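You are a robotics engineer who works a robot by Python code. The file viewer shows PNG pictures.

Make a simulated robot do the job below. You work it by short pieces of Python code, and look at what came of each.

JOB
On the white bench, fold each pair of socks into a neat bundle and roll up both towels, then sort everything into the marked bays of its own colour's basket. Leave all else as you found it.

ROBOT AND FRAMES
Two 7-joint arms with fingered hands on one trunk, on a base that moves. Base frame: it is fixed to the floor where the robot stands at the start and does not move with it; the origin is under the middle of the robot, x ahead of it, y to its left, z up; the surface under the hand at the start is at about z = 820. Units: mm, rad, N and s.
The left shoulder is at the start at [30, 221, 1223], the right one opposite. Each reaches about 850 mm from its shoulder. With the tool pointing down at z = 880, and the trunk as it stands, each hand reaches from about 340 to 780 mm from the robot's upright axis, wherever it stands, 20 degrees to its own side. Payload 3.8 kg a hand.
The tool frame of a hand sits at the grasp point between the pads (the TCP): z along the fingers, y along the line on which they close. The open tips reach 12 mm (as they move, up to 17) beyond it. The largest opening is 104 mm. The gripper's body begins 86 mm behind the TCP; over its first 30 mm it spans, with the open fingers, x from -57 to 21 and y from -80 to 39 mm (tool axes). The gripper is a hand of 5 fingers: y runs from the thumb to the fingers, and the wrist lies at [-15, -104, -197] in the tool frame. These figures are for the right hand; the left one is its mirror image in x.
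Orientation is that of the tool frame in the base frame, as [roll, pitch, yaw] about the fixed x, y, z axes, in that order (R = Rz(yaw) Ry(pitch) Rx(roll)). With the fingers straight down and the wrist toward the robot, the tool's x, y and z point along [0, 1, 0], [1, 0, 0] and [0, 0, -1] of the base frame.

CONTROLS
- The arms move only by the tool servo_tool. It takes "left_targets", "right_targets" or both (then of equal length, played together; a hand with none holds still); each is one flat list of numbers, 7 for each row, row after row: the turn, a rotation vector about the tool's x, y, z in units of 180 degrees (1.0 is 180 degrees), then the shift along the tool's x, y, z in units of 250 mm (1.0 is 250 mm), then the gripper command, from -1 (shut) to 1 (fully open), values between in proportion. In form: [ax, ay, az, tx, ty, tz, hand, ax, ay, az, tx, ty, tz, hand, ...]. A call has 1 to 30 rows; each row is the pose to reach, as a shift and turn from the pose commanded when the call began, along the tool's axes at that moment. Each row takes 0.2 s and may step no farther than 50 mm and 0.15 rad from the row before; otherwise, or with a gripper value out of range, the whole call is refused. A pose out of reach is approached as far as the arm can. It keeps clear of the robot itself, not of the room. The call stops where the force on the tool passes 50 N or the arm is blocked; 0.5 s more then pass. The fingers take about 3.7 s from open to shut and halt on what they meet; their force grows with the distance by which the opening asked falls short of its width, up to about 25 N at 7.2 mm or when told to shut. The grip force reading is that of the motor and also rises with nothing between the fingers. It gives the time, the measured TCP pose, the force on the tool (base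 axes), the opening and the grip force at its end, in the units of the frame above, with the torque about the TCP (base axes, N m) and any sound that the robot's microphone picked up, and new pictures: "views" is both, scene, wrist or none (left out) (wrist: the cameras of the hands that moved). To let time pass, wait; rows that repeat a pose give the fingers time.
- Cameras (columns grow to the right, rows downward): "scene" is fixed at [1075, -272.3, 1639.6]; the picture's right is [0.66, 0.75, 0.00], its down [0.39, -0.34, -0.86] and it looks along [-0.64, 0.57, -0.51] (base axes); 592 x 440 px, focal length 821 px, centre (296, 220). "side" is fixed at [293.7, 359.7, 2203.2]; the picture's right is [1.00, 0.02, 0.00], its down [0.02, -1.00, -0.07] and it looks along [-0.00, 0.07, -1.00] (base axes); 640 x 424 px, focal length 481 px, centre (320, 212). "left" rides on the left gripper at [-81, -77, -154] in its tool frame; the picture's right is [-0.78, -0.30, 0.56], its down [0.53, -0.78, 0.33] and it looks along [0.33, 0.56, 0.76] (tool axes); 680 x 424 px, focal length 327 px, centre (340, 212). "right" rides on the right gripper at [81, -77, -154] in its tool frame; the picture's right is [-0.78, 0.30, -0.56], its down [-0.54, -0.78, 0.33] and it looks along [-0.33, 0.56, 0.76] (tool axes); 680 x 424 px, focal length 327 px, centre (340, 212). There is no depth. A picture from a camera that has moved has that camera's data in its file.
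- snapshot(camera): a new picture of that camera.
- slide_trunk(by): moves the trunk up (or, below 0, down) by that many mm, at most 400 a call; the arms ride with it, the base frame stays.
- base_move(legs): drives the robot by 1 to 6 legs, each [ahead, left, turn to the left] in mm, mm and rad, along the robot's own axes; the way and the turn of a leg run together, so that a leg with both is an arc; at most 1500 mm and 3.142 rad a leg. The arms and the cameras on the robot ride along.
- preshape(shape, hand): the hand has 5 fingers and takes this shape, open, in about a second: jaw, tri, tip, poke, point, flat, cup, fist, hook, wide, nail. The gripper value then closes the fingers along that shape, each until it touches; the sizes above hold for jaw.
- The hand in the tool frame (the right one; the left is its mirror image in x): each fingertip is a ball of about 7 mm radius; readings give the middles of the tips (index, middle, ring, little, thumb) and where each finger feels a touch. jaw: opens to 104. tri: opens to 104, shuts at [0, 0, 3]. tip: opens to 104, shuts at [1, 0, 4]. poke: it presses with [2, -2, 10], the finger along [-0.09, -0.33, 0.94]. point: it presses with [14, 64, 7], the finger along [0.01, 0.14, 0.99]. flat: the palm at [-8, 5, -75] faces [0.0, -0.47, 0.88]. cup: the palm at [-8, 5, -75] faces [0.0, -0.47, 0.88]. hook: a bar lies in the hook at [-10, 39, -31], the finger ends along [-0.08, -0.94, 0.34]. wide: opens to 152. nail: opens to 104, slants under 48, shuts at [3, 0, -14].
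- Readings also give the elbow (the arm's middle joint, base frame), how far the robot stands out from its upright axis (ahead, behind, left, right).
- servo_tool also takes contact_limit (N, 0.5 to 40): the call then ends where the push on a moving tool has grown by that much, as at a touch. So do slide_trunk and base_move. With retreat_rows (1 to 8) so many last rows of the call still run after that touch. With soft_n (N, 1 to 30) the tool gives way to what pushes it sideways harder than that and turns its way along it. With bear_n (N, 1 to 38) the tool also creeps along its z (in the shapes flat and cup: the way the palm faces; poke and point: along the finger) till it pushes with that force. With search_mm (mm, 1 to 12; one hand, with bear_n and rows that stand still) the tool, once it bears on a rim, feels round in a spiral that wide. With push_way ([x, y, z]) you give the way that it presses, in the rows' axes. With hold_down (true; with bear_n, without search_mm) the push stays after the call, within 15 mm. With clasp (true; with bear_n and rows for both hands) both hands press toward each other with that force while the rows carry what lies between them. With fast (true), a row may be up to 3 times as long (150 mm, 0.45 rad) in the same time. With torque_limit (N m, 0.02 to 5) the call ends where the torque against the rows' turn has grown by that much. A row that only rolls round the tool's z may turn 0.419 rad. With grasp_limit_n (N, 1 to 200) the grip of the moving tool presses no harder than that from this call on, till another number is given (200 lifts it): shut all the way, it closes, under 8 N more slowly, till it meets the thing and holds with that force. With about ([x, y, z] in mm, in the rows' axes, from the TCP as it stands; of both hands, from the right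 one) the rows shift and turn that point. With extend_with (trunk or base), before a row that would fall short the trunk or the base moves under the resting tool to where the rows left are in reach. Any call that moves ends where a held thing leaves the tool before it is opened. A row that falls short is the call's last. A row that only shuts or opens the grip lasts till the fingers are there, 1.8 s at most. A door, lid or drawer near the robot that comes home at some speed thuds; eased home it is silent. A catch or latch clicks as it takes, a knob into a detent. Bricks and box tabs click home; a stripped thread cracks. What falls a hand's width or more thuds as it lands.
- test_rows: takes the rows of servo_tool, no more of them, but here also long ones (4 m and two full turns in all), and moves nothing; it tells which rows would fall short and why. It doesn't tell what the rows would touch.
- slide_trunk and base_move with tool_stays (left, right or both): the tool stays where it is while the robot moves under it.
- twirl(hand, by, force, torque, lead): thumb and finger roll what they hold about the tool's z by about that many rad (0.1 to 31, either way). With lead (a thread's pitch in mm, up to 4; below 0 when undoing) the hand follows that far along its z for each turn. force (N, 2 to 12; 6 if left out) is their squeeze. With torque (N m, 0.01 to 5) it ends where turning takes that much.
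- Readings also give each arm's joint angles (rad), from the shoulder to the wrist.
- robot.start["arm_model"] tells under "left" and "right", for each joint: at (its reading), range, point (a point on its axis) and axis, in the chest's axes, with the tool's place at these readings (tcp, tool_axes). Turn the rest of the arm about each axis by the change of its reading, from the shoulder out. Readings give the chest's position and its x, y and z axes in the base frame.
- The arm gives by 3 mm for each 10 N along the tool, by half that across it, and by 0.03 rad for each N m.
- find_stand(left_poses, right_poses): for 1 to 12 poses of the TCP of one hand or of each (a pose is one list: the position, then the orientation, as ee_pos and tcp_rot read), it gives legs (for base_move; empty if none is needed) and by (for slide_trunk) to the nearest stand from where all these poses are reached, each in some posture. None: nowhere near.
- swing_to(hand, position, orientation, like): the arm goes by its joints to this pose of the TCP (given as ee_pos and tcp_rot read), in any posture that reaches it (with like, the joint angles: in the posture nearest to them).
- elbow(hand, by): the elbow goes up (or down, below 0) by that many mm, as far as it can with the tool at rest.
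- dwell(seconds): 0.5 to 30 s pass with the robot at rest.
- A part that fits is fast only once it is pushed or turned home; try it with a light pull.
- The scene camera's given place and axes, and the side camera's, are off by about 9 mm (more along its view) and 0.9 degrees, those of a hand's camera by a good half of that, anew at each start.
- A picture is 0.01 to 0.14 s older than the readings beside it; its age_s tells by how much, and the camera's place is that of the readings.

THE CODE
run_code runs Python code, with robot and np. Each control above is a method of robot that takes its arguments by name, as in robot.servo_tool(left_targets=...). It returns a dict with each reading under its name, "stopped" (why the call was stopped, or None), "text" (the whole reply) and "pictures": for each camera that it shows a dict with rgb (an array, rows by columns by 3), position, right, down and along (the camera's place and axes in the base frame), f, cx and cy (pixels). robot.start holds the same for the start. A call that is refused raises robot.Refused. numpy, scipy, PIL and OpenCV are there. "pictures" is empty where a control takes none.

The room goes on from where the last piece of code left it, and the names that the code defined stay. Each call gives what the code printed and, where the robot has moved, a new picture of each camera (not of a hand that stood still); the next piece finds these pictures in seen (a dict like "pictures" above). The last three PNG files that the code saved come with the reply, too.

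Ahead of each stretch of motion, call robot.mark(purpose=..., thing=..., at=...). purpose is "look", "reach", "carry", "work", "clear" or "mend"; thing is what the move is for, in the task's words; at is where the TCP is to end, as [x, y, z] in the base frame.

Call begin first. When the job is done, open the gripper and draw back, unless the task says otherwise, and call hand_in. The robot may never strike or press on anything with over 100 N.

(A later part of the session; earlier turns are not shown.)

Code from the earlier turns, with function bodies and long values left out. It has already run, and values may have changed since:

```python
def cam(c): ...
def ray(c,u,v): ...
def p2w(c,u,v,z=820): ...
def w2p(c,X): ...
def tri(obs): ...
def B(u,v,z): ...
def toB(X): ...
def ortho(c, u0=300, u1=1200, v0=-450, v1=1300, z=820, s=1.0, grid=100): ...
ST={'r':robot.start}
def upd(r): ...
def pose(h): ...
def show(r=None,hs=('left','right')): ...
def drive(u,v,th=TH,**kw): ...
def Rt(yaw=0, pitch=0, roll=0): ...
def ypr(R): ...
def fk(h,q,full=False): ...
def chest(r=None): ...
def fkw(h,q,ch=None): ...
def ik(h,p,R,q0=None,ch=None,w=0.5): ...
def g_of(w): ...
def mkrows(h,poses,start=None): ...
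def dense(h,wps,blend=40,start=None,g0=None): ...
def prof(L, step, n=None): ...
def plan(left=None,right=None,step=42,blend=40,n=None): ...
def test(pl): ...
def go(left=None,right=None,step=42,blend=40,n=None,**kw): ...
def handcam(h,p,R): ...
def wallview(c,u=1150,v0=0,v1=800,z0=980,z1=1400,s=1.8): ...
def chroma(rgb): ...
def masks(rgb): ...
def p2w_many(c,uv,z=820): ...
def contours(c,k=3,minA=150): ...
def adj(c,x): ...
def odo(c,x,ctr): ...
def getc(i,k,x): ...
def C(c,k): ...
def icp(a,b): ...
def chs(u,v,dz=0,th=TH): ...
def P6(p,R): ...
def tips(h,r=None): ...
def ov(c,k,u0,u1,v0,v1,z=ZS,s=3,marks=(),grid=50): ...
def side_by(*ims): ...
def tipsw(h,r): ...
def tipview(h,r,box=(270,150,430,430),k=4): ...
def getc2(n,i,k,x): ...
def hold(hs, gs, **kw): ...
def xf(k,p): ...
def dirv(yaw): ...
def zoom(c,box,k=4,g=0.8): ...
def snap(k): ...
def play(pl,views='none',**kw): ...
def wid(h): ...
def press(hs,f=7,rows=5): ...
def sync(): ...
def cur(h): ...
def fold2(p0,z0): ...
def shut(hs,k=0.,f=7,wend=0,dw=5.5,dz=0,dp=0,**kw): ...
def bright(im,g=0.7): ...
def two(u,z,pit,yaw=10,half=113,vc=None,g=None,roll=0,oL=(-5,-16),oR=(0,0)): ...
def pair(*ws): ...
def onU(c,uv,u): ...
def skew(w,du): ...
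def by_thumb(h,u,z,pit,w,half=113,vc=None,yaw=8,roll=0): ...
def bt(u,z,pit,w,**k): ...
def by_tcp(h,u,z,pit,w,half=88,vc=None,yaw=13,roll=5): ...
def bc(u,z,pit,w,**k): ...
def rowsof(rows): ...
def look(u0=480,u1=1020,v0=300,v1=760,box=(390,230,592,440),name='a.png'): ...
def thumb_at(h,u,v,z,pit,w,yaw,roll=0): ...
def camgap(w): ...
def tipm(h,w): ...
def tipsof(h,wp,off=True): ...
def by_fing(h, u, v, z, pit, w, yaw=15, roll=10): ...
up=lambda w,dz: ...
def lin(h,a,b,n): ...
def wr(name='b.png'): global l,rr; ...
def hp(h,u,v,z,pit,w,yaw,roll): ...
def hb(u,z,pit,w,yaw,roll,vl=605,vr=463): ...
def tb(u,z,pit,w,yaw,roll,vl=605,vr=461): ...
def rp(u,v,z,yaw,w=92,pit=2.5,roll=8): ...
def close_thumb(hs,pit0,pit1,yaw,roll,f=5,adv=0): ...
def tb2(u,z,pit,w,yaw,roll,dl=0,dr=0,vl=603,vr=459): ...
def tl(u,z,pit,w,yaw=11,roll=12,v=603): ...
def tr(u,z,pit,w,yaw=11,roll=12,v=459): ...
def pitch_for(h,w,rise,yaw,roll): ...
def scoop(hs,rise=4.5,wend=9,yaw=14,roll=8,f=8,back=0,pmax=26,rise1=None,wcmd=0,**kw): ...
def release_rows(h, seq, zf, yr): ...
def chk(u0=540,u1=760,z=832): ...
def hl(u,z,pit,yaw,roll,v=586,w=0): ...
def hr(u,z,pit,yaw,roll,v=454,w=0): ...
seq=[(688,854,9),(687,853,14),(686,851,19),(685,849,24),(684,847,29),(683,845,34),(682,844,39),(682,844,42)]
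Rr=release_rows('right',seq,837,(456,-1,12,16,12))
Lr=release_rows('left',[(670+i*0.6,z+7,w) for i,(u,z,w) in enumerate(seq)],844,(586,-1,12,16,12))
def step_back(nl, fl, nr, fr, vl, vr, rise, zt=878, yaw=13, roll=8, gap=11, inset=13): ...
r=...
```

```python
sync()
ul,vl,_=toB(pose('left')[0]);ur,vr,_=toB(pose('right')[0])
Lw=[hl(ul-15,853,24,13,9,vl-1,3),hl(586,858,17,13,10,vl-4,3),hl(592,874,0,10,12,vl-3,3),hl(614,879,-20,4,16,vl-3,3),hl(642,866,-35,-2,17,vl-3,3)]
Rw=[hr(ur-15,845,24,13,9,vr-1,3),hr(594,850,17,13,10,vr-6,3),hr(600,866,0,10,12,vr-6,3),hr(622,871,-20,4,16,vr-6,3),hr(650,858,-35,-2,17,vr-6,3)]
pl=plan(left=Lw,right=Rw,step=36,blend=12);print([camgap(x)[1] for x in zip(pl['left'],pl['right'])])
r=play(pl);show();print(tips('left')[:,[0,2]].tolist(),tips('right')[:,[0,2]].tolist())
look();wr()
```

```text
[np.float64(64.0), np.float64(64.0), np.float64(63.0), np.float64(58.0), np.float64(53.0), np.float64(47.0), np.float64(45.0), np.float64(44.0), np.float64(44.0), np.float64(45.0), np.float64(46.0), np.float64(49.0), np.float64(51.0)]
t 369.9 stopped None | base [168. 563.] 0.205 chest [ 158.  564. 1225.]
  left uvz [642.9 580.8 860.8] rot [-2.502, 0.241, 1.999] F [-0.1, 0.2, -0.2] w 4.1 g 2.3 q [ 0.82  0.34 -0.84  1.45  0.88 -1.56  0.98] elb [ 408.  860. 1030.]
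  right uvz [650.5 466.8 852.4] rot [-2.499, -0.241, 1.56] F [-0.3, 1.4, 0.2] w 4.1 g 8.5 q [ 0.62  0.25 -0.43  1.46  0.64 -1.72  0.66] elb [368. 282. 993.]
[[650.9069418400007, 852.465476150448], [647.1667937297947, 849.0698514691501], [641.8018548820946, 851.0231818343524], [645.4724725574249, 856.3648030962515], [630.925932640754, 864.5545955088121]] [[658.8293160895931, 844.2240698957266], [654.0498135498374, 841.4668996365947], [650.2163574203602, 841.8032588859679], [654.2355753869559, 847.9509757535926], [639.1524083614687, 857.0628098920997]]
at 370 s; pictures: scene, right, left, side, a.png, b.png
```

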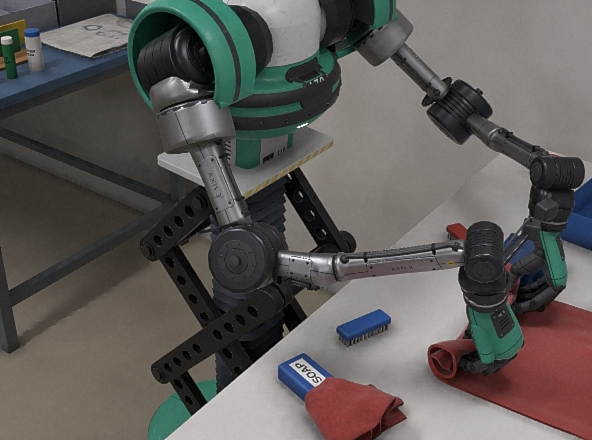

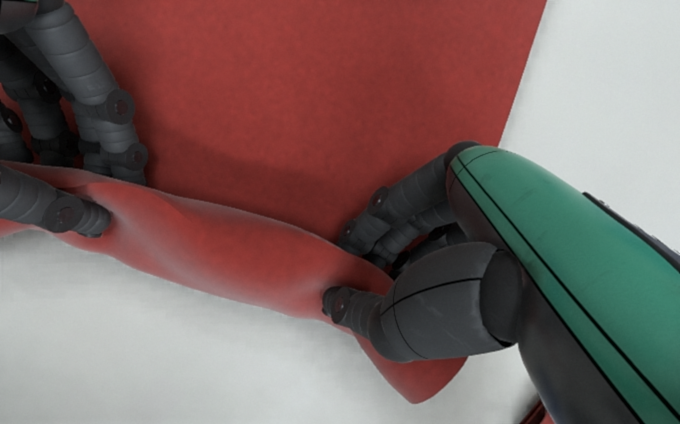

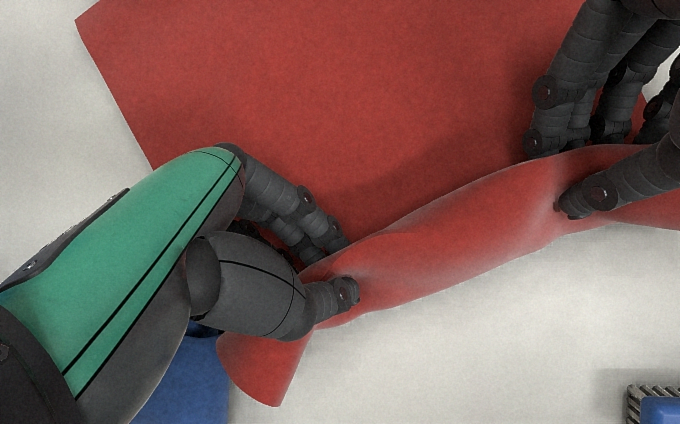

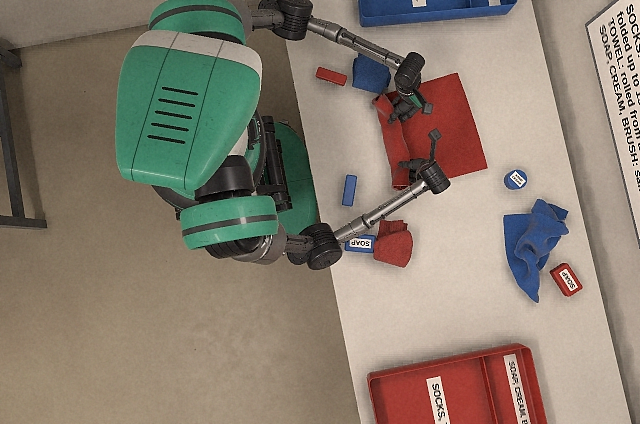

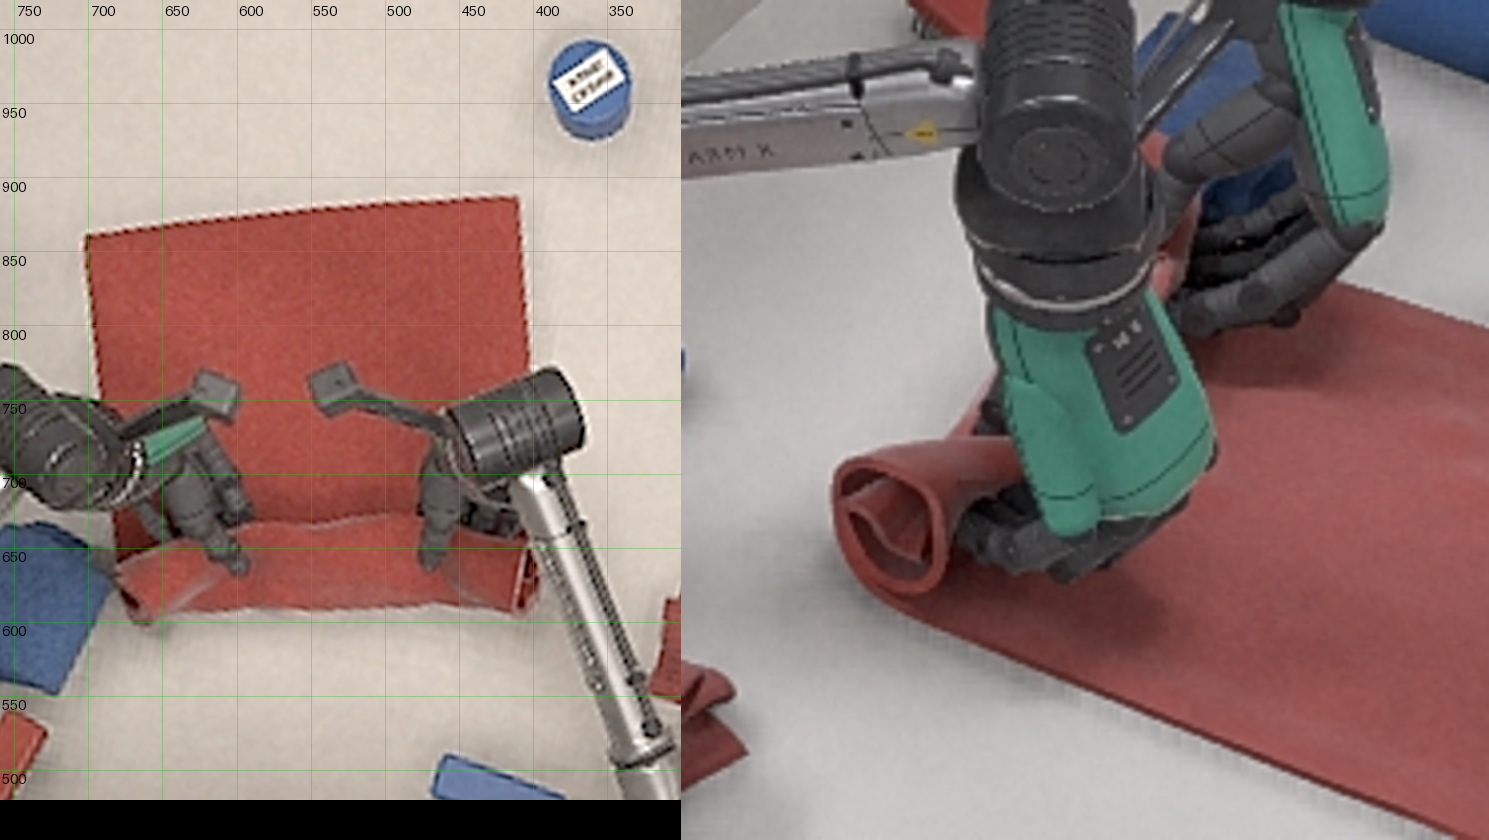

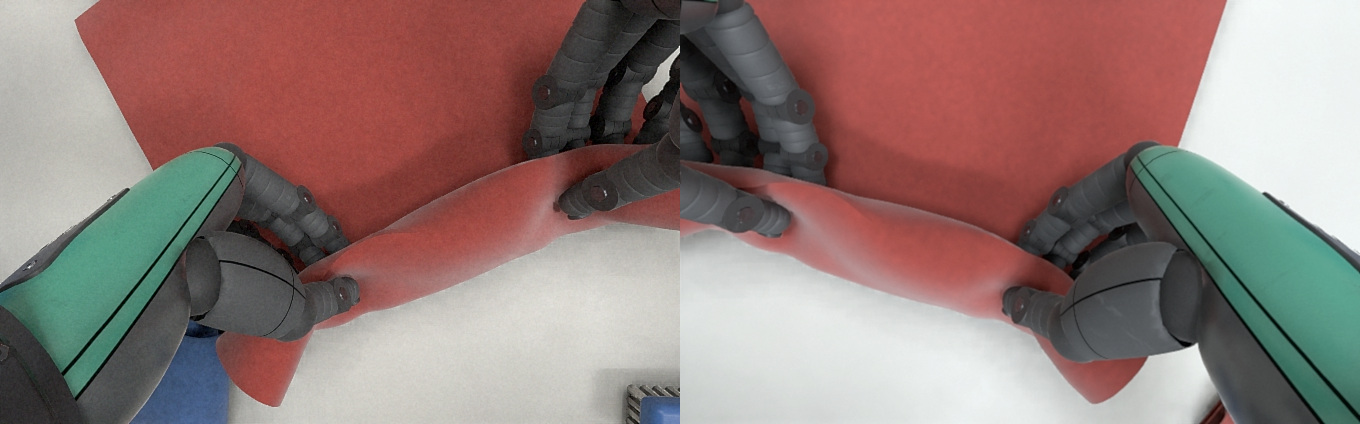

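```python
seq=[(642,858,10),(645,858,15),(648,857,20),(651,855,25),(653,853,30),(655,851,35),(656,849,40),(656,848,44)]
Rr=release_rows('right',seq,838,(466,-1,12,17,13))
Lr=release_rows('left',[(u-10,z+7,w) for i,(u,z,w) in enumerate(seq)],845,(584,-1,12,17,13))
print([camgap(x)[1] for x in zip(Lr,Rr)])
r=play({'left':Lr,'right':Rr});show();print(tips('left')[:,[0,2]].tolist(),tips('right')[:,[0,2]].tolist())
chk(560,780,838)
```

```text
[np.float64(51.0), np.float64(46.0), np.float64(44.0), np.float64(43.0), np.float64(43.0), np.float64(44.0), np.float64(45.0), np.float64(45.0)]
t 372.2 stopped None | base [168. 563.] 0.205 chest [ 158.  564. 1225.]
  left uvz [675.4 578.6 854.1] rot [-3.034, 0.222, 1.589] F [-0.1, 0.0, 0.4] w 43.7 g 0.1 q [ 0.74  0.47 -0.93  1.68  0.6  -1.19  0.78] elb [ 383.  894. 1021.]
  right uvz [685.9 471.7 847.8] rot [-3.041, -0.23, 1.968] F [0.0, 0.8, 0.0] w 44.4 g 0.0 q [ 0.46  0.36 -0.48  1.69  0.53 -1.28  0.38] elb [327. 252. 976.]
[[702.1470427541672, 848.6666051313975], [704.4531677321008, 844.4228036255137], [709.1121376164959, 844.6225543243971], [714.6310596974213, 853.3095263651633], [645.8022033062376, 854.1726377856367]] [[712.4169152166558, 842.182146657849], [715.1289973319239, 838.5467255304617], [718.9316536826371, 837.4202100720648], [725.7037664839764, 846.8480216267922], [656.3136179663164, 847.6618569842714]]
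at 372 s; pictures: scene, right, left, side, a.png, b.png, c.png
```

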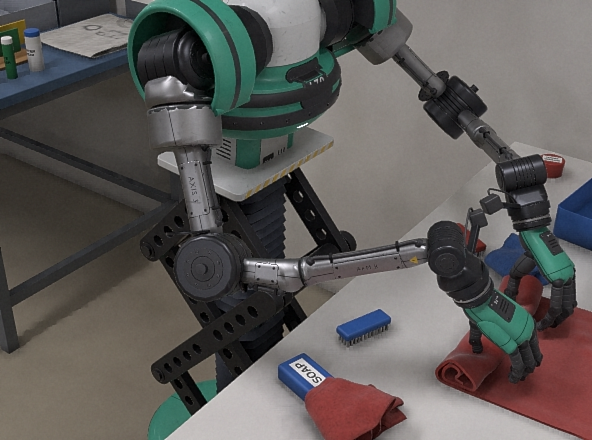

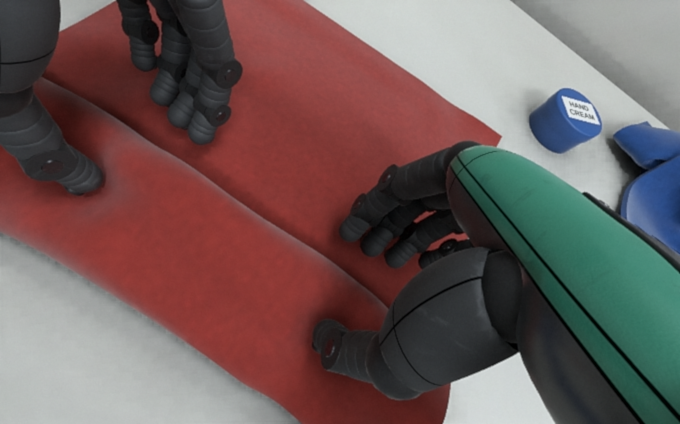

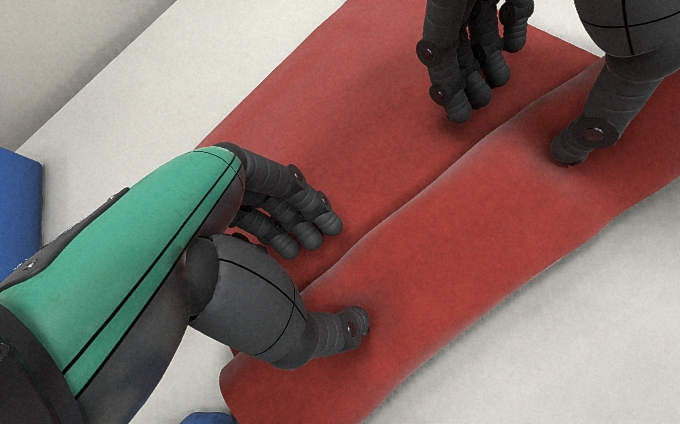

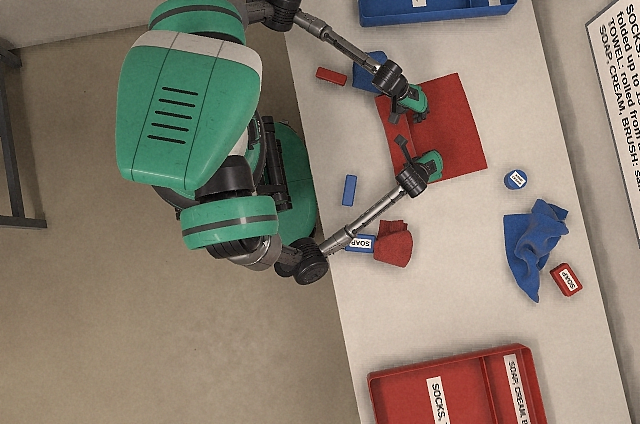

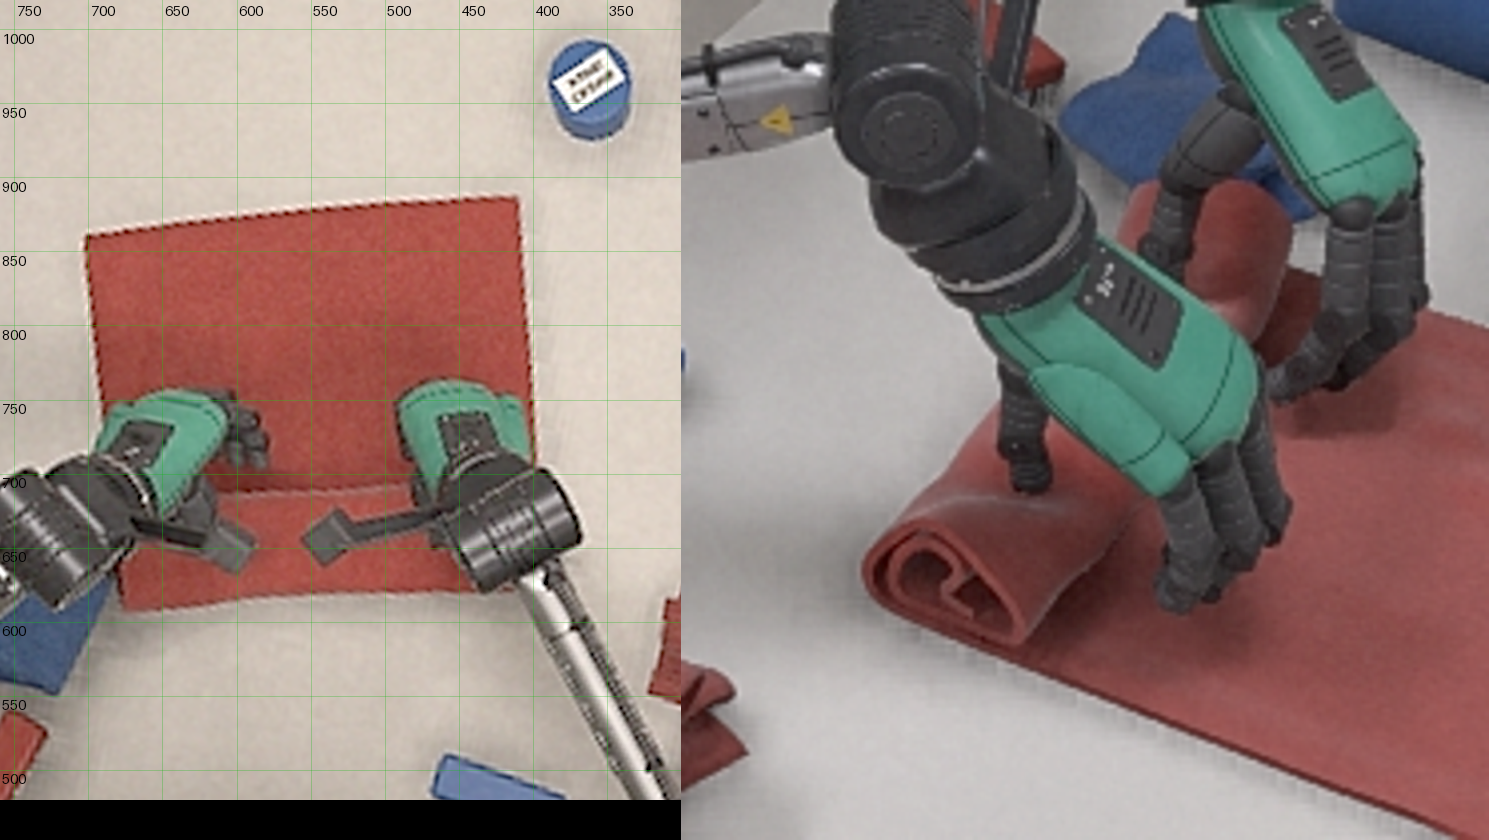

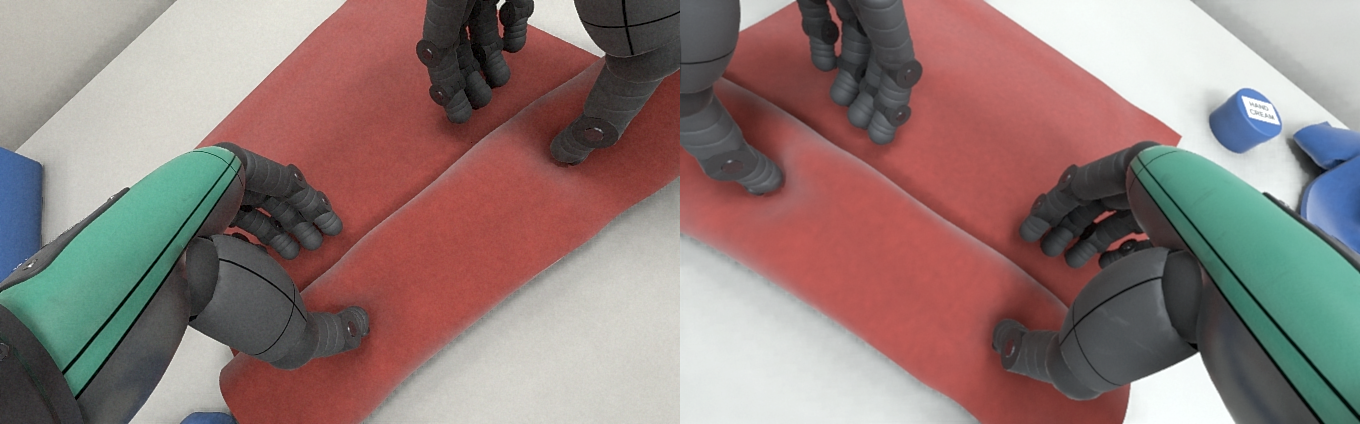

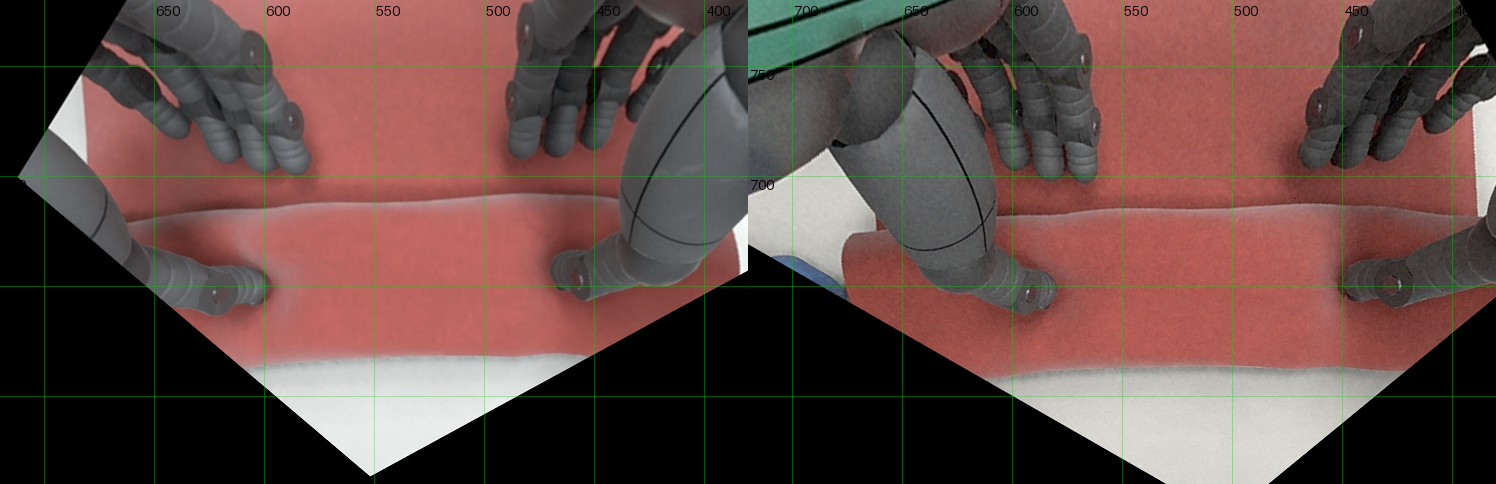

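```python
def rw(h): return ST['r'][h+'_grip_width']
def turn_over(ul_end,ur_end,vl_end,vr_end,w=3,carry=56,zb=0):
    sync();ul,vl,_=toB(pose('left')[0]);ur,vr,_=toB(pose('right')[0]);W={}
    for h,u0,v0,ue,ve,dz,f in (('left',ul,vl,ul_end,vl_end,8,hl),('right',ur,vr,ur_end,vr_end,0,hr)):
        us=ue-carry;dz+=zb
        W[h]=[f(u0-min(15,(u0-us)*.4),845+dz,24,13,9,v0+(ve-v0)*.2,w),f(us,850+dz,17,13,10,ve,w),f(us+6,866+dz,0,10,12,ve,w),f(us+carry*.5,871+dz,-20,4,16,ve,w),f(ue,858+dz,-35,-2,17,ve,w)]
    pl=plan(**W,step=36,blend=12);print([camgap(x)[1] for x in zip(pl['left'],pl['right'])])
    return play(pl)
def settle(adv=17,zend=849,wend=46,zf=838):
    P={}
    for h,dz in (('left',7),('right',0)):
        t=tips(h)[4];z0=t[2]+1
        fs=np.arange(1,9)/8
        seq=[(t[0]+adv*min(1,f*1.2),z0+(zend+dz-z0)*f**1.6,10+(wend-10)*(i/7)) for i,f in enumerate(fs)]
        P[h]=release_rows(h,seq,zf+dz,(t[1]+(1 if h=='left' else -1),-1,12,17,13))
    print([camgap(x)[1] for x in zip(P['left'],P['right'])])
    return play(P)
sync()
robot.mark(purpose='reach',thing='red towel roll',at=[float(x) for x in B(640,468,836)])
r=step_back(609,682,618,691,594,461,11,zt=884,inset=14);show()
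robot.mark(purpose='work',thing='red towel: roll on',at=[float(x) for x in B(655,465,853)])
r=scoop(('left','right'),rise=11,rise1=12,wend=18,yaw=13,roll=9,f=8,back=3,pmax=28,wcmd=3);show();print(tips('left')[:,[0,2]].tolist(),tips('right')[:,[0,2]].tolist())
wr('c.png')
if not r['stopped'] and min(rw('left'),rw('right'))>8:
    r=turn_over(648,657,581,464,carry=60,zb=1);show()
look();wr()
```

```text
[np.float64(44.0), np.float64(42.0), np.float64(44.0), np.float64(48.0), np.float64(50.0), np.float64(52.0), np.float64(52.0), np.float64(52.0)]
t 376.6 stopped None | base [168. 563.] 0.205 chest [ 157.  564. 1225.]
  left uvz [632.9 584.4 847.2] rot [2.937, 0.14, 1.526] F [-0.7, -1.2, 5.1] w 55.7 g 0.0 q [ 0.53  0.62 -1.01  1.98  0.13 -1.02  1.  ] elb [ 327.  935. 1004.]
  right uvz [642.2 468.5 837.5] rot [2.943, -0.134, 2.041] F [-0.3, -0.4, 7.8] w 57.3 g 0.2 q [ 0.14  0.48 -0.48  1.99  0.26 -0.97  0.45] elb [241. 221. 959.]
t 380.3 stopped None | base [168. 563.] 0.205 chest [ 156.  564. 1225.]
  left uvz [649.  583.8 845.3] rot [2.668, 0.14, 1.484] F [-0.1, -1.3, 9.4] w 13.1 g 24.7 q [ 0.38  0.62 -0.96  1.95 -0.27 -0.77  1.17] elb [294. 935. 988.]
  right uvz [658.4 470.3 835.8] rot [2.674, -0.137, 2.081] F [-0.8, 1.0, 9.0] w 14.0 g 25.0 q [ 0.01  0.46 -0.44  1.95  0.11 -0.59  0.46] elb [208. 226. 953.]
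[[662.4871467857432, 849.9242517701695], [666.627530527554, 847.0585317866305], [665.6616000078407, 846.4473351494731], [666.4149804527008, 854.6487588306959], [642.4464462848697, 843.1260066835753]] [[670.9127709261201, 840.0078002575099], [675.81864350256, 837.1847503754976], [677.5049373753992, 836.6332247356374], [675.3849044652436, 845.4230790635811], [652.8931923450458, 834.1286152003432]]
[np.float64(67.0), np.float64(68.0), np.float64(64.0), np.float64(57.0), np.float64(52.0), np.float64(49.0), np.float64(47.0), np.float64(47.0), np.float64(48.0), np.float64(50.0), np.float64(53.0), np.float64(55.0)]
t 383.4 stopped None | base [168. 563.] 0.205 chest [ 158.  564. 1226.]
  left uvz [650.  581.9 861.4] rot [-2.495, 0.242, 1.996] F [0.1, -0.4, 0.5] w 4.6 g 6.9 q [ 0.8   0.29 -0.78  1.41  0.84 -1.59  0.92] elb [ 408.  849. 1026.]
  right uvz [658.3 463.1 853. ] rot [-2.495, -0.239, 1.567] F [0.3, 1.6, -0.1] w 3.5 g 4.6 q [ 0.64  0.22 -0.4   1.42  0.62 -1.73  0.62] elb [373. 288. 995.]
at 384 s; pictures: scene, right, left, side, c.png, a.png, b.png
```

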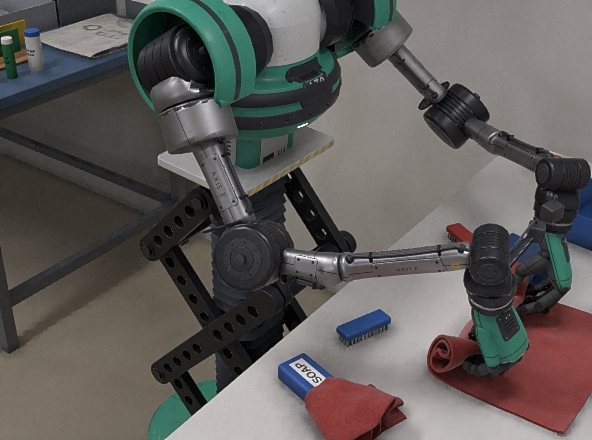

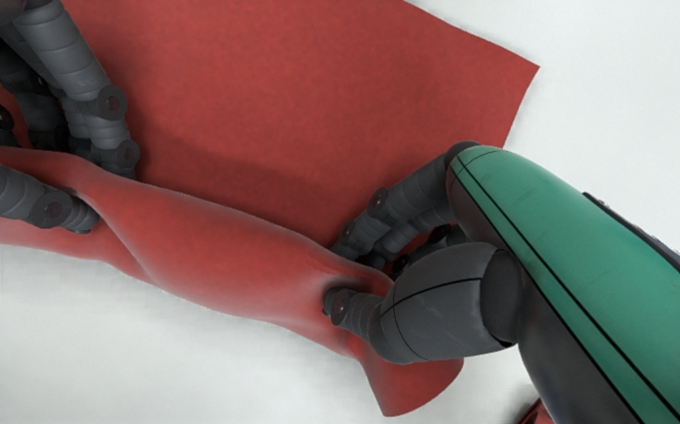

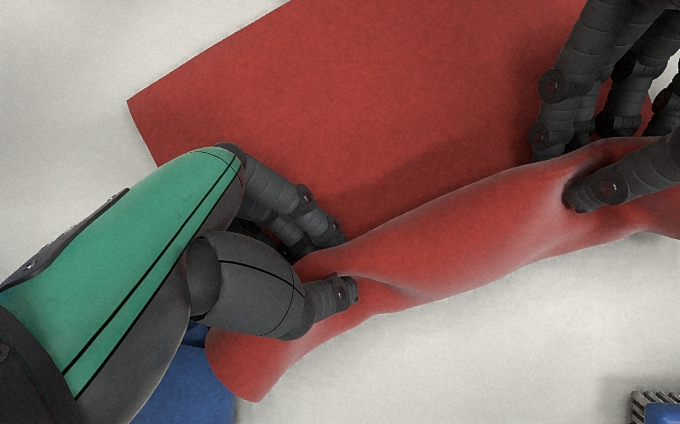

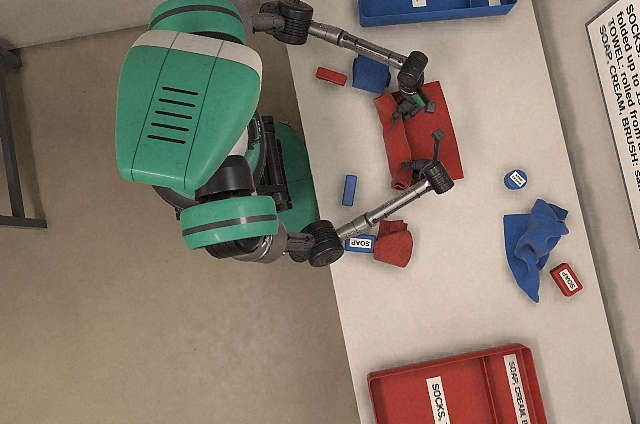

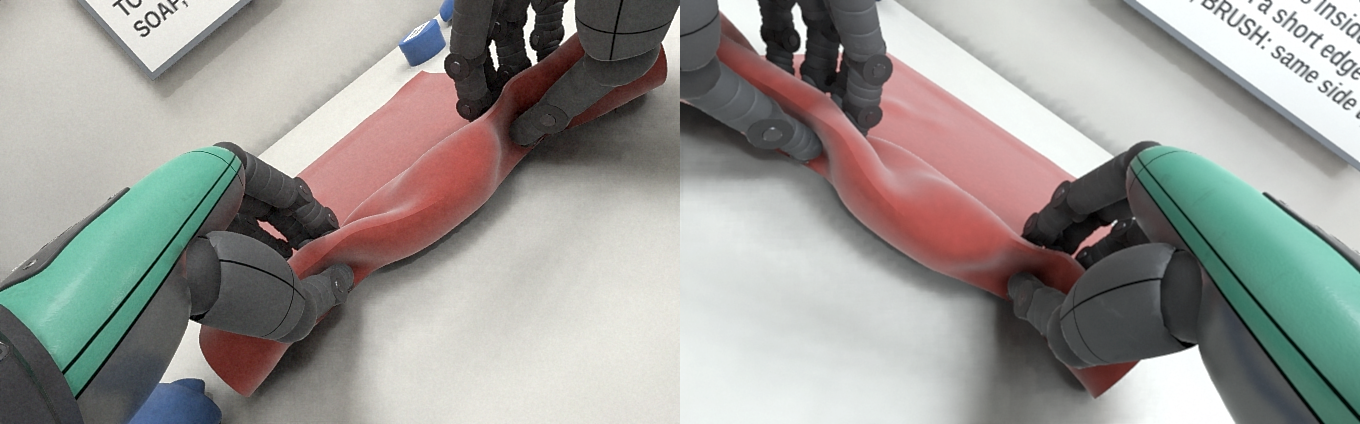

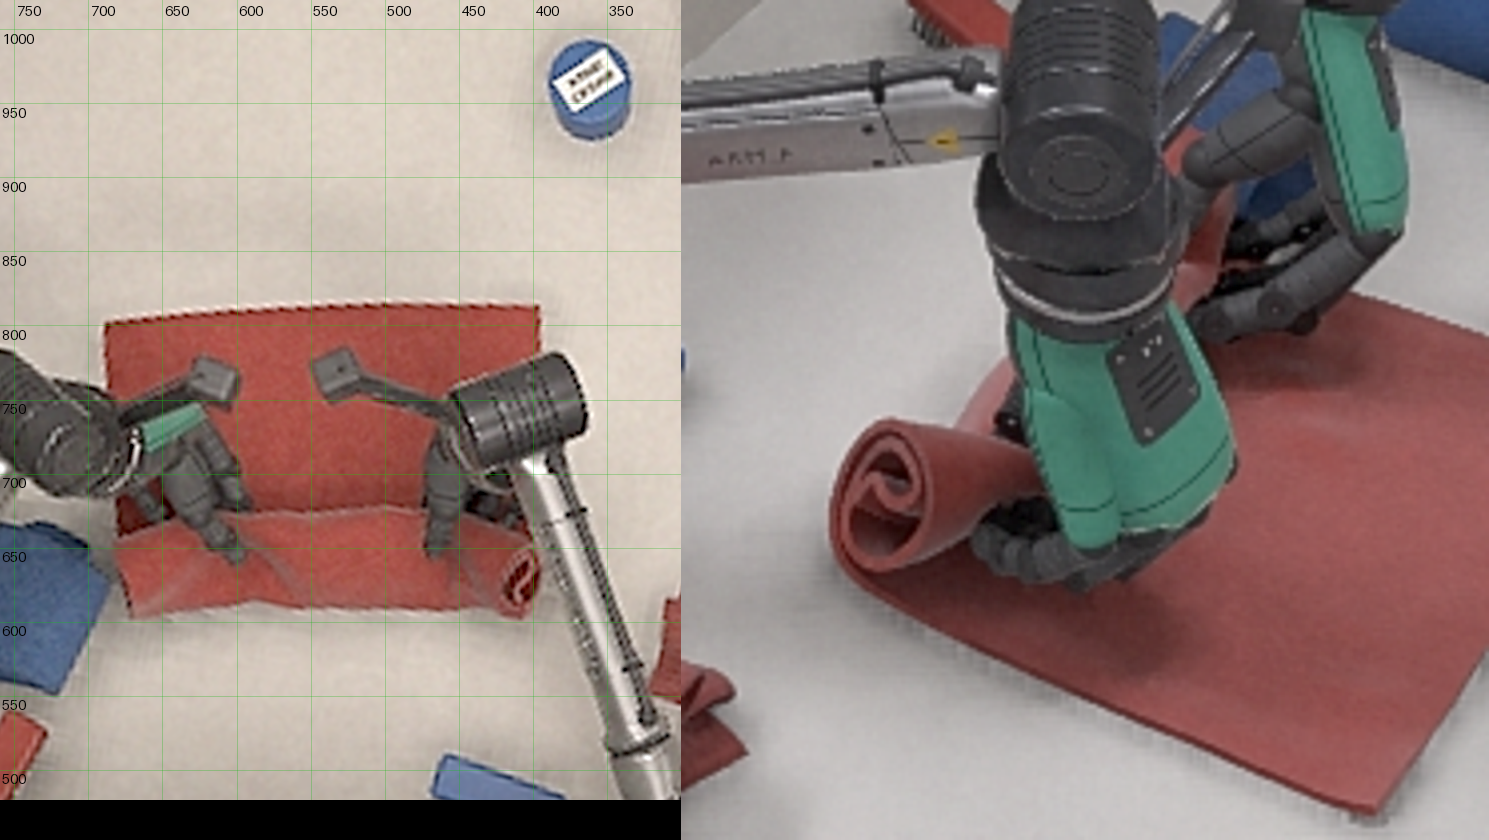

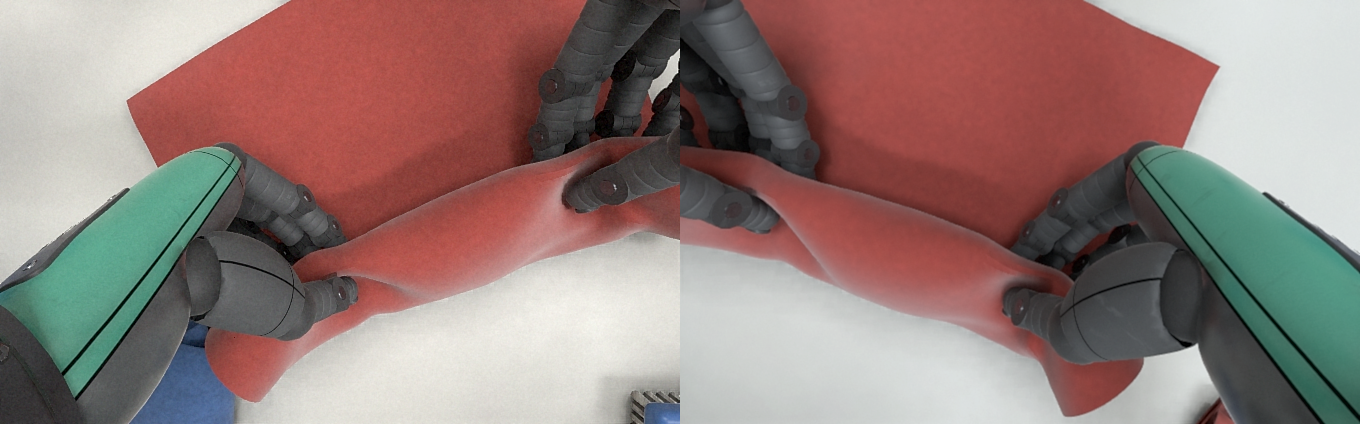

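```python
r=settle(adv=20,zend=852,wend=50);show();print(tips('left')[:,[0,2]].tolist(),tips('right')[:,[0,2]].tolist())
chk(580,830,840)
```

```text
[np.float64(50.0), np.float64(44.0), np.float64(42.0), np.float64(41.0), np.float64(40.0), np.float64(40.0), np.float64(39.0), np.float64(39.0)]
t 385.8 stopped None | base [168. 563.] 0.205 chest [ 159.  564. 1225.]
  left uvz [690.4 575.3 856.1] rot [-2.983, 0.221, 1.604] F [0.4, 0.1, 0.4] w 50.6 g 0.1 q [ 0.77  0.39 -0.9   1.57  0.63 -1.24  0.72] elb [ 395.  875. 1022.]
  right uvz [699.1 470.5 849.4] rot [-2.982, -0.219, 1.951] F [0.3, 0.9, 0.5] w 51.1 g 0.0 q [ 0.55  0.33 -0.5   1.59  0.55 -1.33  0.38] elb [348. 259. 985.]
[[719.4862685091576, 848.5343462411018], [722.4849145300489, 844.4355040124716], [726.4834152489708, 844.9655095211236], [732.8586775792533, 852.7533610399514], [655.5581915990638, 858.9623900769234]] [[728.7496130805478, 841.7825840219634], [730.7262709921463, 838.7693997441625], [735.9945735835473, 837.7503940348079], [741.9482126365617, 846.7151192853643], [664.9019103922697, 851.9070564426173]]
at 386 s; pictures: scene, right, left, side, a.png, b.png, c.png
```

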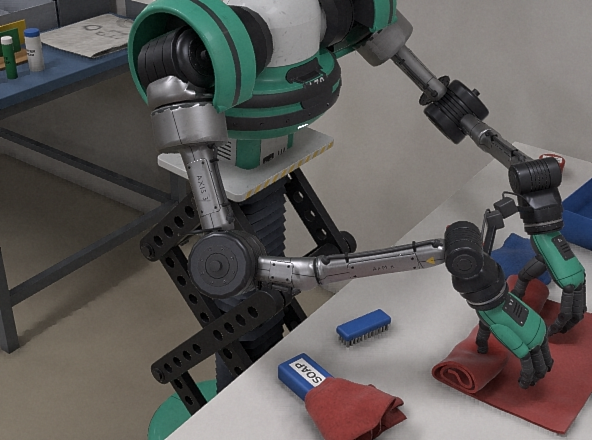

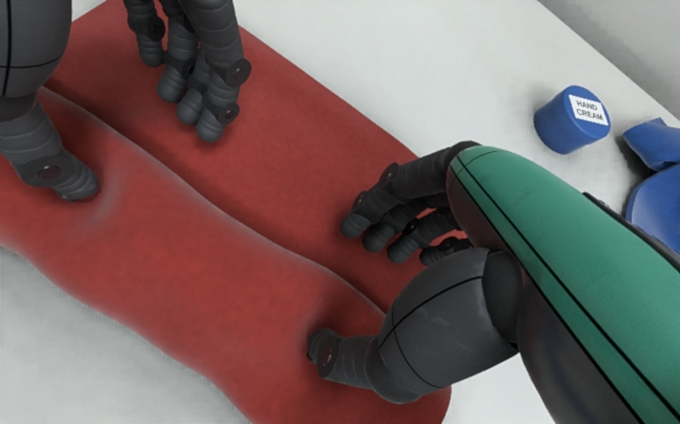

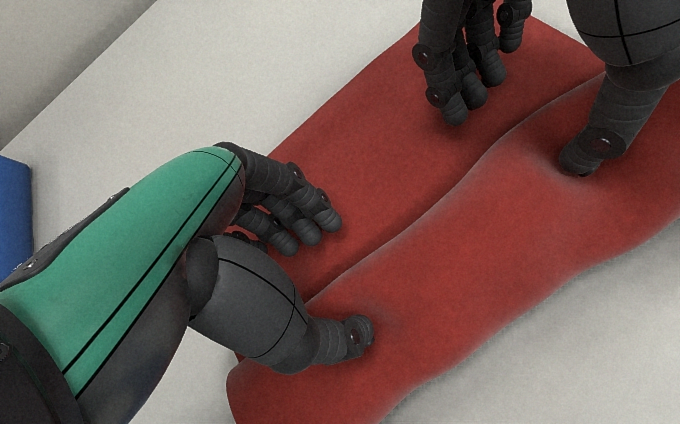

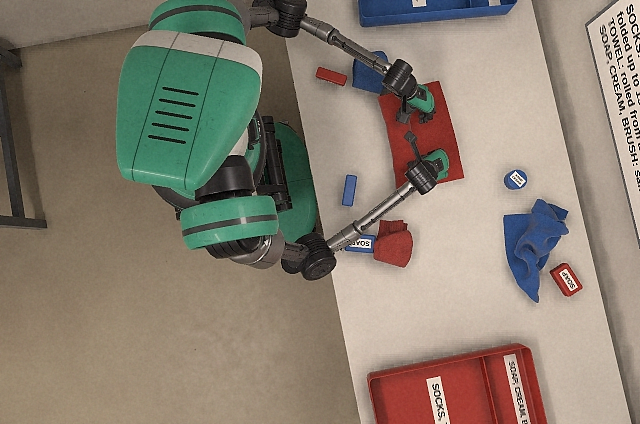

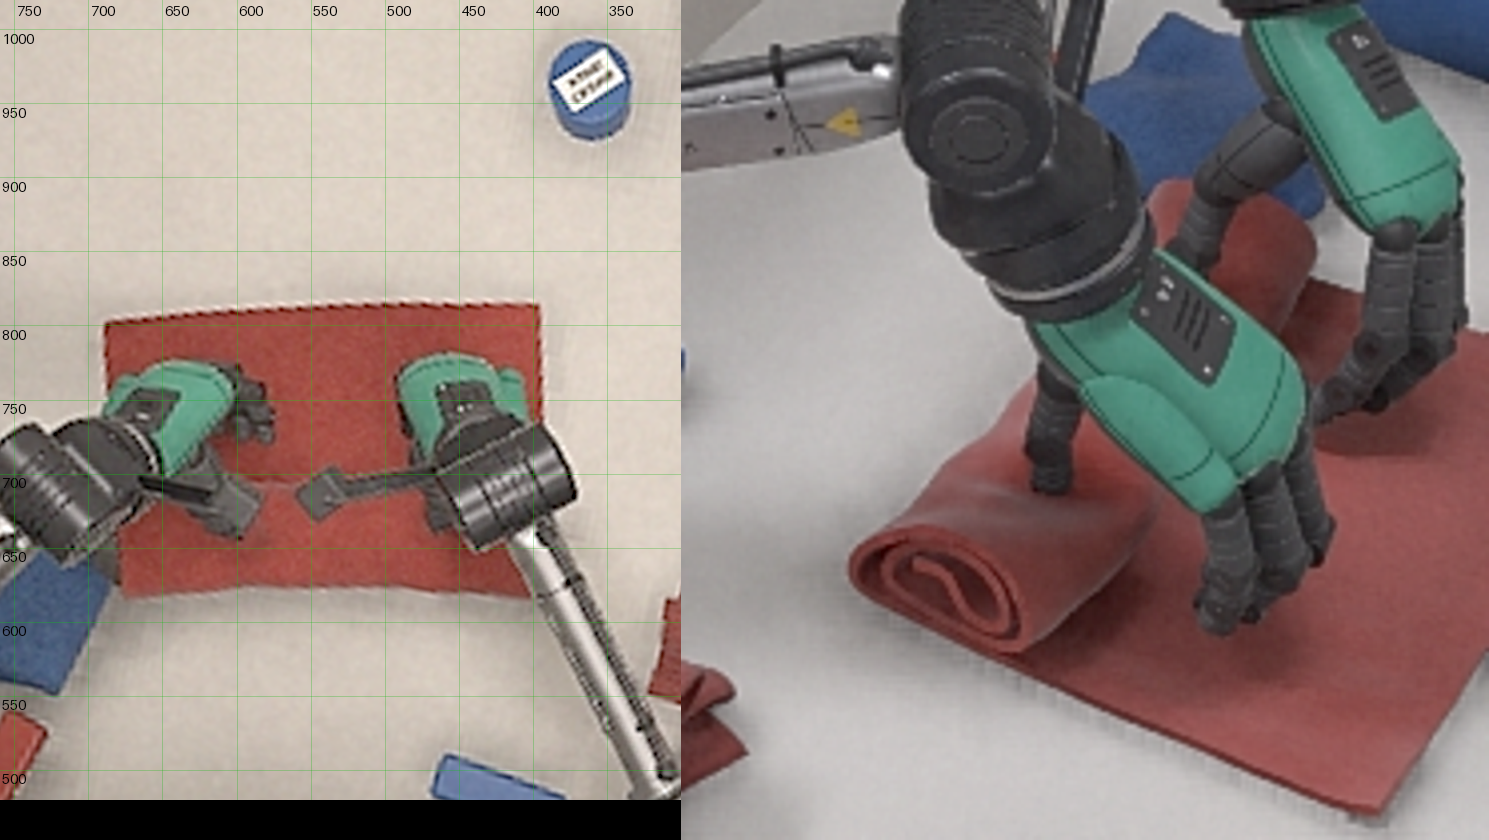

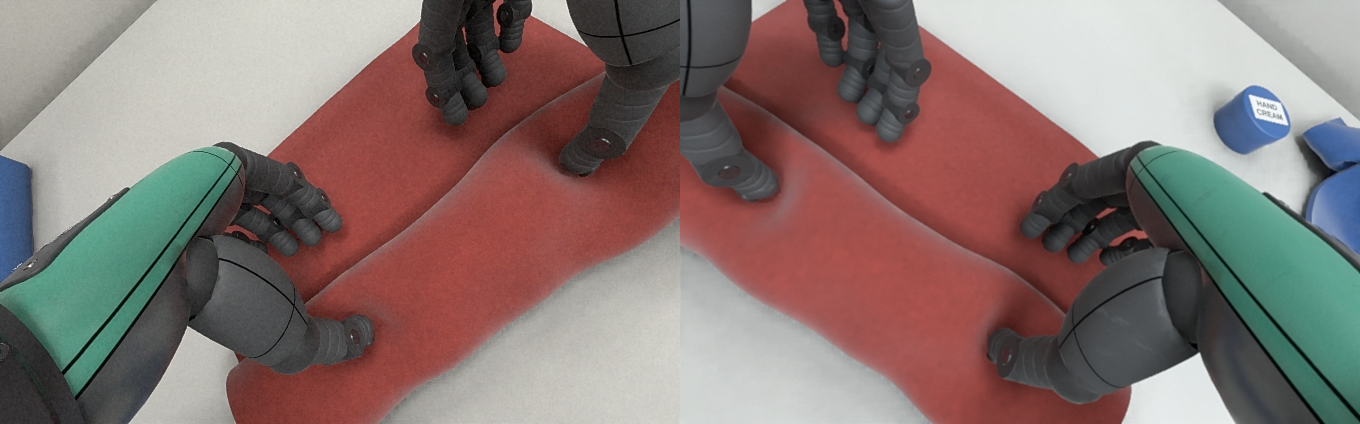

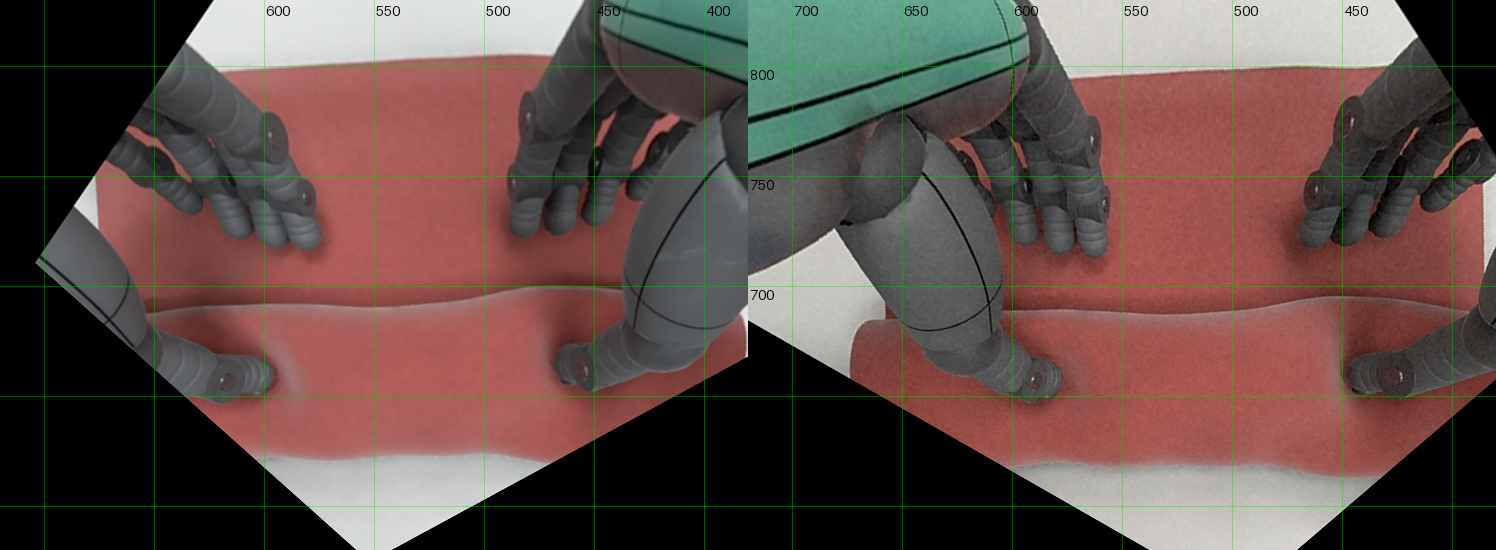

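```python
def settle(adv=17,zend=849,wend=46,zf=838):
    P={}
    for h,dz in (('left',7),('right',0)):
        t=tips(h)[4];z0=t[2]+1
        fs=np.arange(1,9)/8
        seq=[(t[0]+adv*min(1,f*1.2),z0+(zend+dz-z0)*f**1.6,10+(wend-10)*(i/7)) for i,f in enumerate(fs)]
        P[h]=release_rows(h,seq,zf+dz,(t[1]+(1 if h=='left' else -1),-1,11,18,15))
    print([camgap(x)[1] for x in zip(P['left'],P['right'])])
    return play(P)
sync()
robot.mark(purpose='reach',thing='red towel roll',at=[float(x) for x in B(644,466,838)])
r=step_back(616,689,618,698,597,458,13,zt=890,inset=13);show()
robot.mark(purpose='work',thing='red towel: roll on',at=[float(x) for x in B(668,462,855)])
r=scoop(('left','right'),rise=13,rise1=13,wend=20,yaw=13,roll=9,f=8,back=3,pmax=28,wcmd=4);show();print(tips('left')[:,[0,2]].tolist(),tips('right')[:,[0,2]].tolist())
if not r['stopped'] and min(rw('left'),rw('right'))>8:
    r=turn_over(662,670,585,462,w=4,carry=63,zb=3);show()
    look(name='c.png')
    r=settle(adv=22,zend=856,wend=52);show();print(tips('left')[:,[0,2]].tolist(),tips('right')[:,[0,2]].tolist())
look();
l=snap('left');rr=snap('right')
side_by(bright(ov(rr,'right',580,830,380,720,z=842,s=2.2)),bright(ov(l,'left',580,830,380,720,z=849,s=2.2))).save('b.png')
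```

```text
[np.float64(37.0), np.float64(36.0), np.float64(40.0), np.float64(45.0), np.float64(51.0), np.float64(56.0), np.float64(58.0), np.float64(58.0), np.float64(58.0)]
t 390.2 stopped None | base [168. 563.] 0.205 chest [ 157.  565. 1225.]
  left uvz [639.5 588.2 846.3] rot [2.92, 0.131, 1.525] F [-1.2, 0.4, 6.3] w 57.0 g 0.1 q [ 0.5   0.61 -0.97  1.96  0.11 -1.01  0.97] elb [321. 931. 999.]
  right uvz [645.5 467.2 838.2] rot [2.93, -0.137, 2.038] F [0.0, 0.3, 5.5] w 63.5 g 0.2 q [ 0.14  0.48 -0.48  1.98  0.26 -0.95  0.46] elb [242. 219. 960.]
t 393.8 stopped None | base [168. 563.] 0.205 chest [ 156.  565. 1225.]
  left uvz [655.7 586.6 843.9] rot [2.672, 0.146, 1.483] F [-0.4, -0.8, 8.2] w 17.0 g 25.3 q [ 0.35  0.6  -0.92  1.92 -0.24 -0.74  1.11] elb [289. 930. 983.]
  right uvz [665.4 469.4 835.7] rot [2.667, -0.141, 2.085] F [-1.7, 1.5, 8.9] w 17.0 g 25.5 q [ 0.03  0.45 -0.44  1.92  0.12 -0.57  0.46] elb [212. 226. 954.]
[[670.1817240237461, 849.0453186333175], [675.5045971522461, 846.3977376193966], [675.4366839301116, 845.2207024048454], [673.5408906710026, 853.2036593965751], [647.4584115794687, 841.5633633881752]] [[681.955857478708, 841.6046823997456], [685.5862135693579, 838.7271389744895], [688.0558715055577, 838.094706984246], [686.1103883163638, 847.8895144024453], [659.6861556647451, 832.814023934088]]
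[np.float64(72.0), np.float64(74.0), np.float64(69.0), np.float64(63.0), np.float64(58.0), np.float64(55.0), np.float64(53.0), np.float64(53.0), np.float64(54.0), np.float64(56.0), np.float64(59.0), np.float64(61.0)]
t 396.7 stopped None | base [168. 563.] 0.205 chest [ 158.  564. 1225.]
  left uvz [662.1 584.4 862.9] rot [-2.504, 0.242, 1.986] F [0.8, -3.6, 0.2] w 9.2 g 20.4 q [ 0.82  0.27 -0.75  1.36  0.82 -1.59  0.88] elb [ 412.  842. 1027.]
  right uvz [670.4 461.2 854.7] rot [-2.495, -0.242, 1.568] F [-1.1, 4.8, 0.4] w 10.8 g 24.6 q [ 0.68  0.22 -0.42  1.36  0.63 -1.71  0.61] elb [ 384.  288. 1002.]
[np.float64(61.0), np.float64(56.0), np.float64(54.0), np.float64(53.0), np.float64(52.0), np.float64(51.0), np.float64(51.0), np.float64(50.0)]
t 399.1 stopped None | base [168. 563.] 0.205 chest [ 158.  564. 1226.]
  left uvz [709.  578.  851.9] rot [-2.929, 0.249, 1.64] F [-0.2, -0.3, 1.0] w 53.6 g 0.0 q [ 0.79  0.33 -0.84  1.44  0.68 -1.24  0.65] elb [ 403.  858. 1024.]
  right uvz [719.6 466.  845.2] rot [-2.925, -0.256, 1.909] F [-0.1, 0.8, 0.9] w 55.2 g 0.0 q [ 0.64  0.31 -0.51  1.44  0.62 -1.32  0.37] elb [369. 265. 999.]
[[739.4647305631821, 841.8950468761556], [741.4092844562941, 838.9609600360152], [745.9961151083874, 838.3485773418546], [750.9602382031577, 845.1967296030763], [671.0547771900037, 857.547734657327]] [[750.2093989284867, 835.4293032369075], [751.2761882248468, 831.4845104986753], [755.3384538647451, 831.2092618821612], [762.2873290256299, 838.8677157258893], [682.5817008339067, 850.3231937144664]]
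at 400 s; pictures: scene, right, left, side, c.png, a.png, b.png
```

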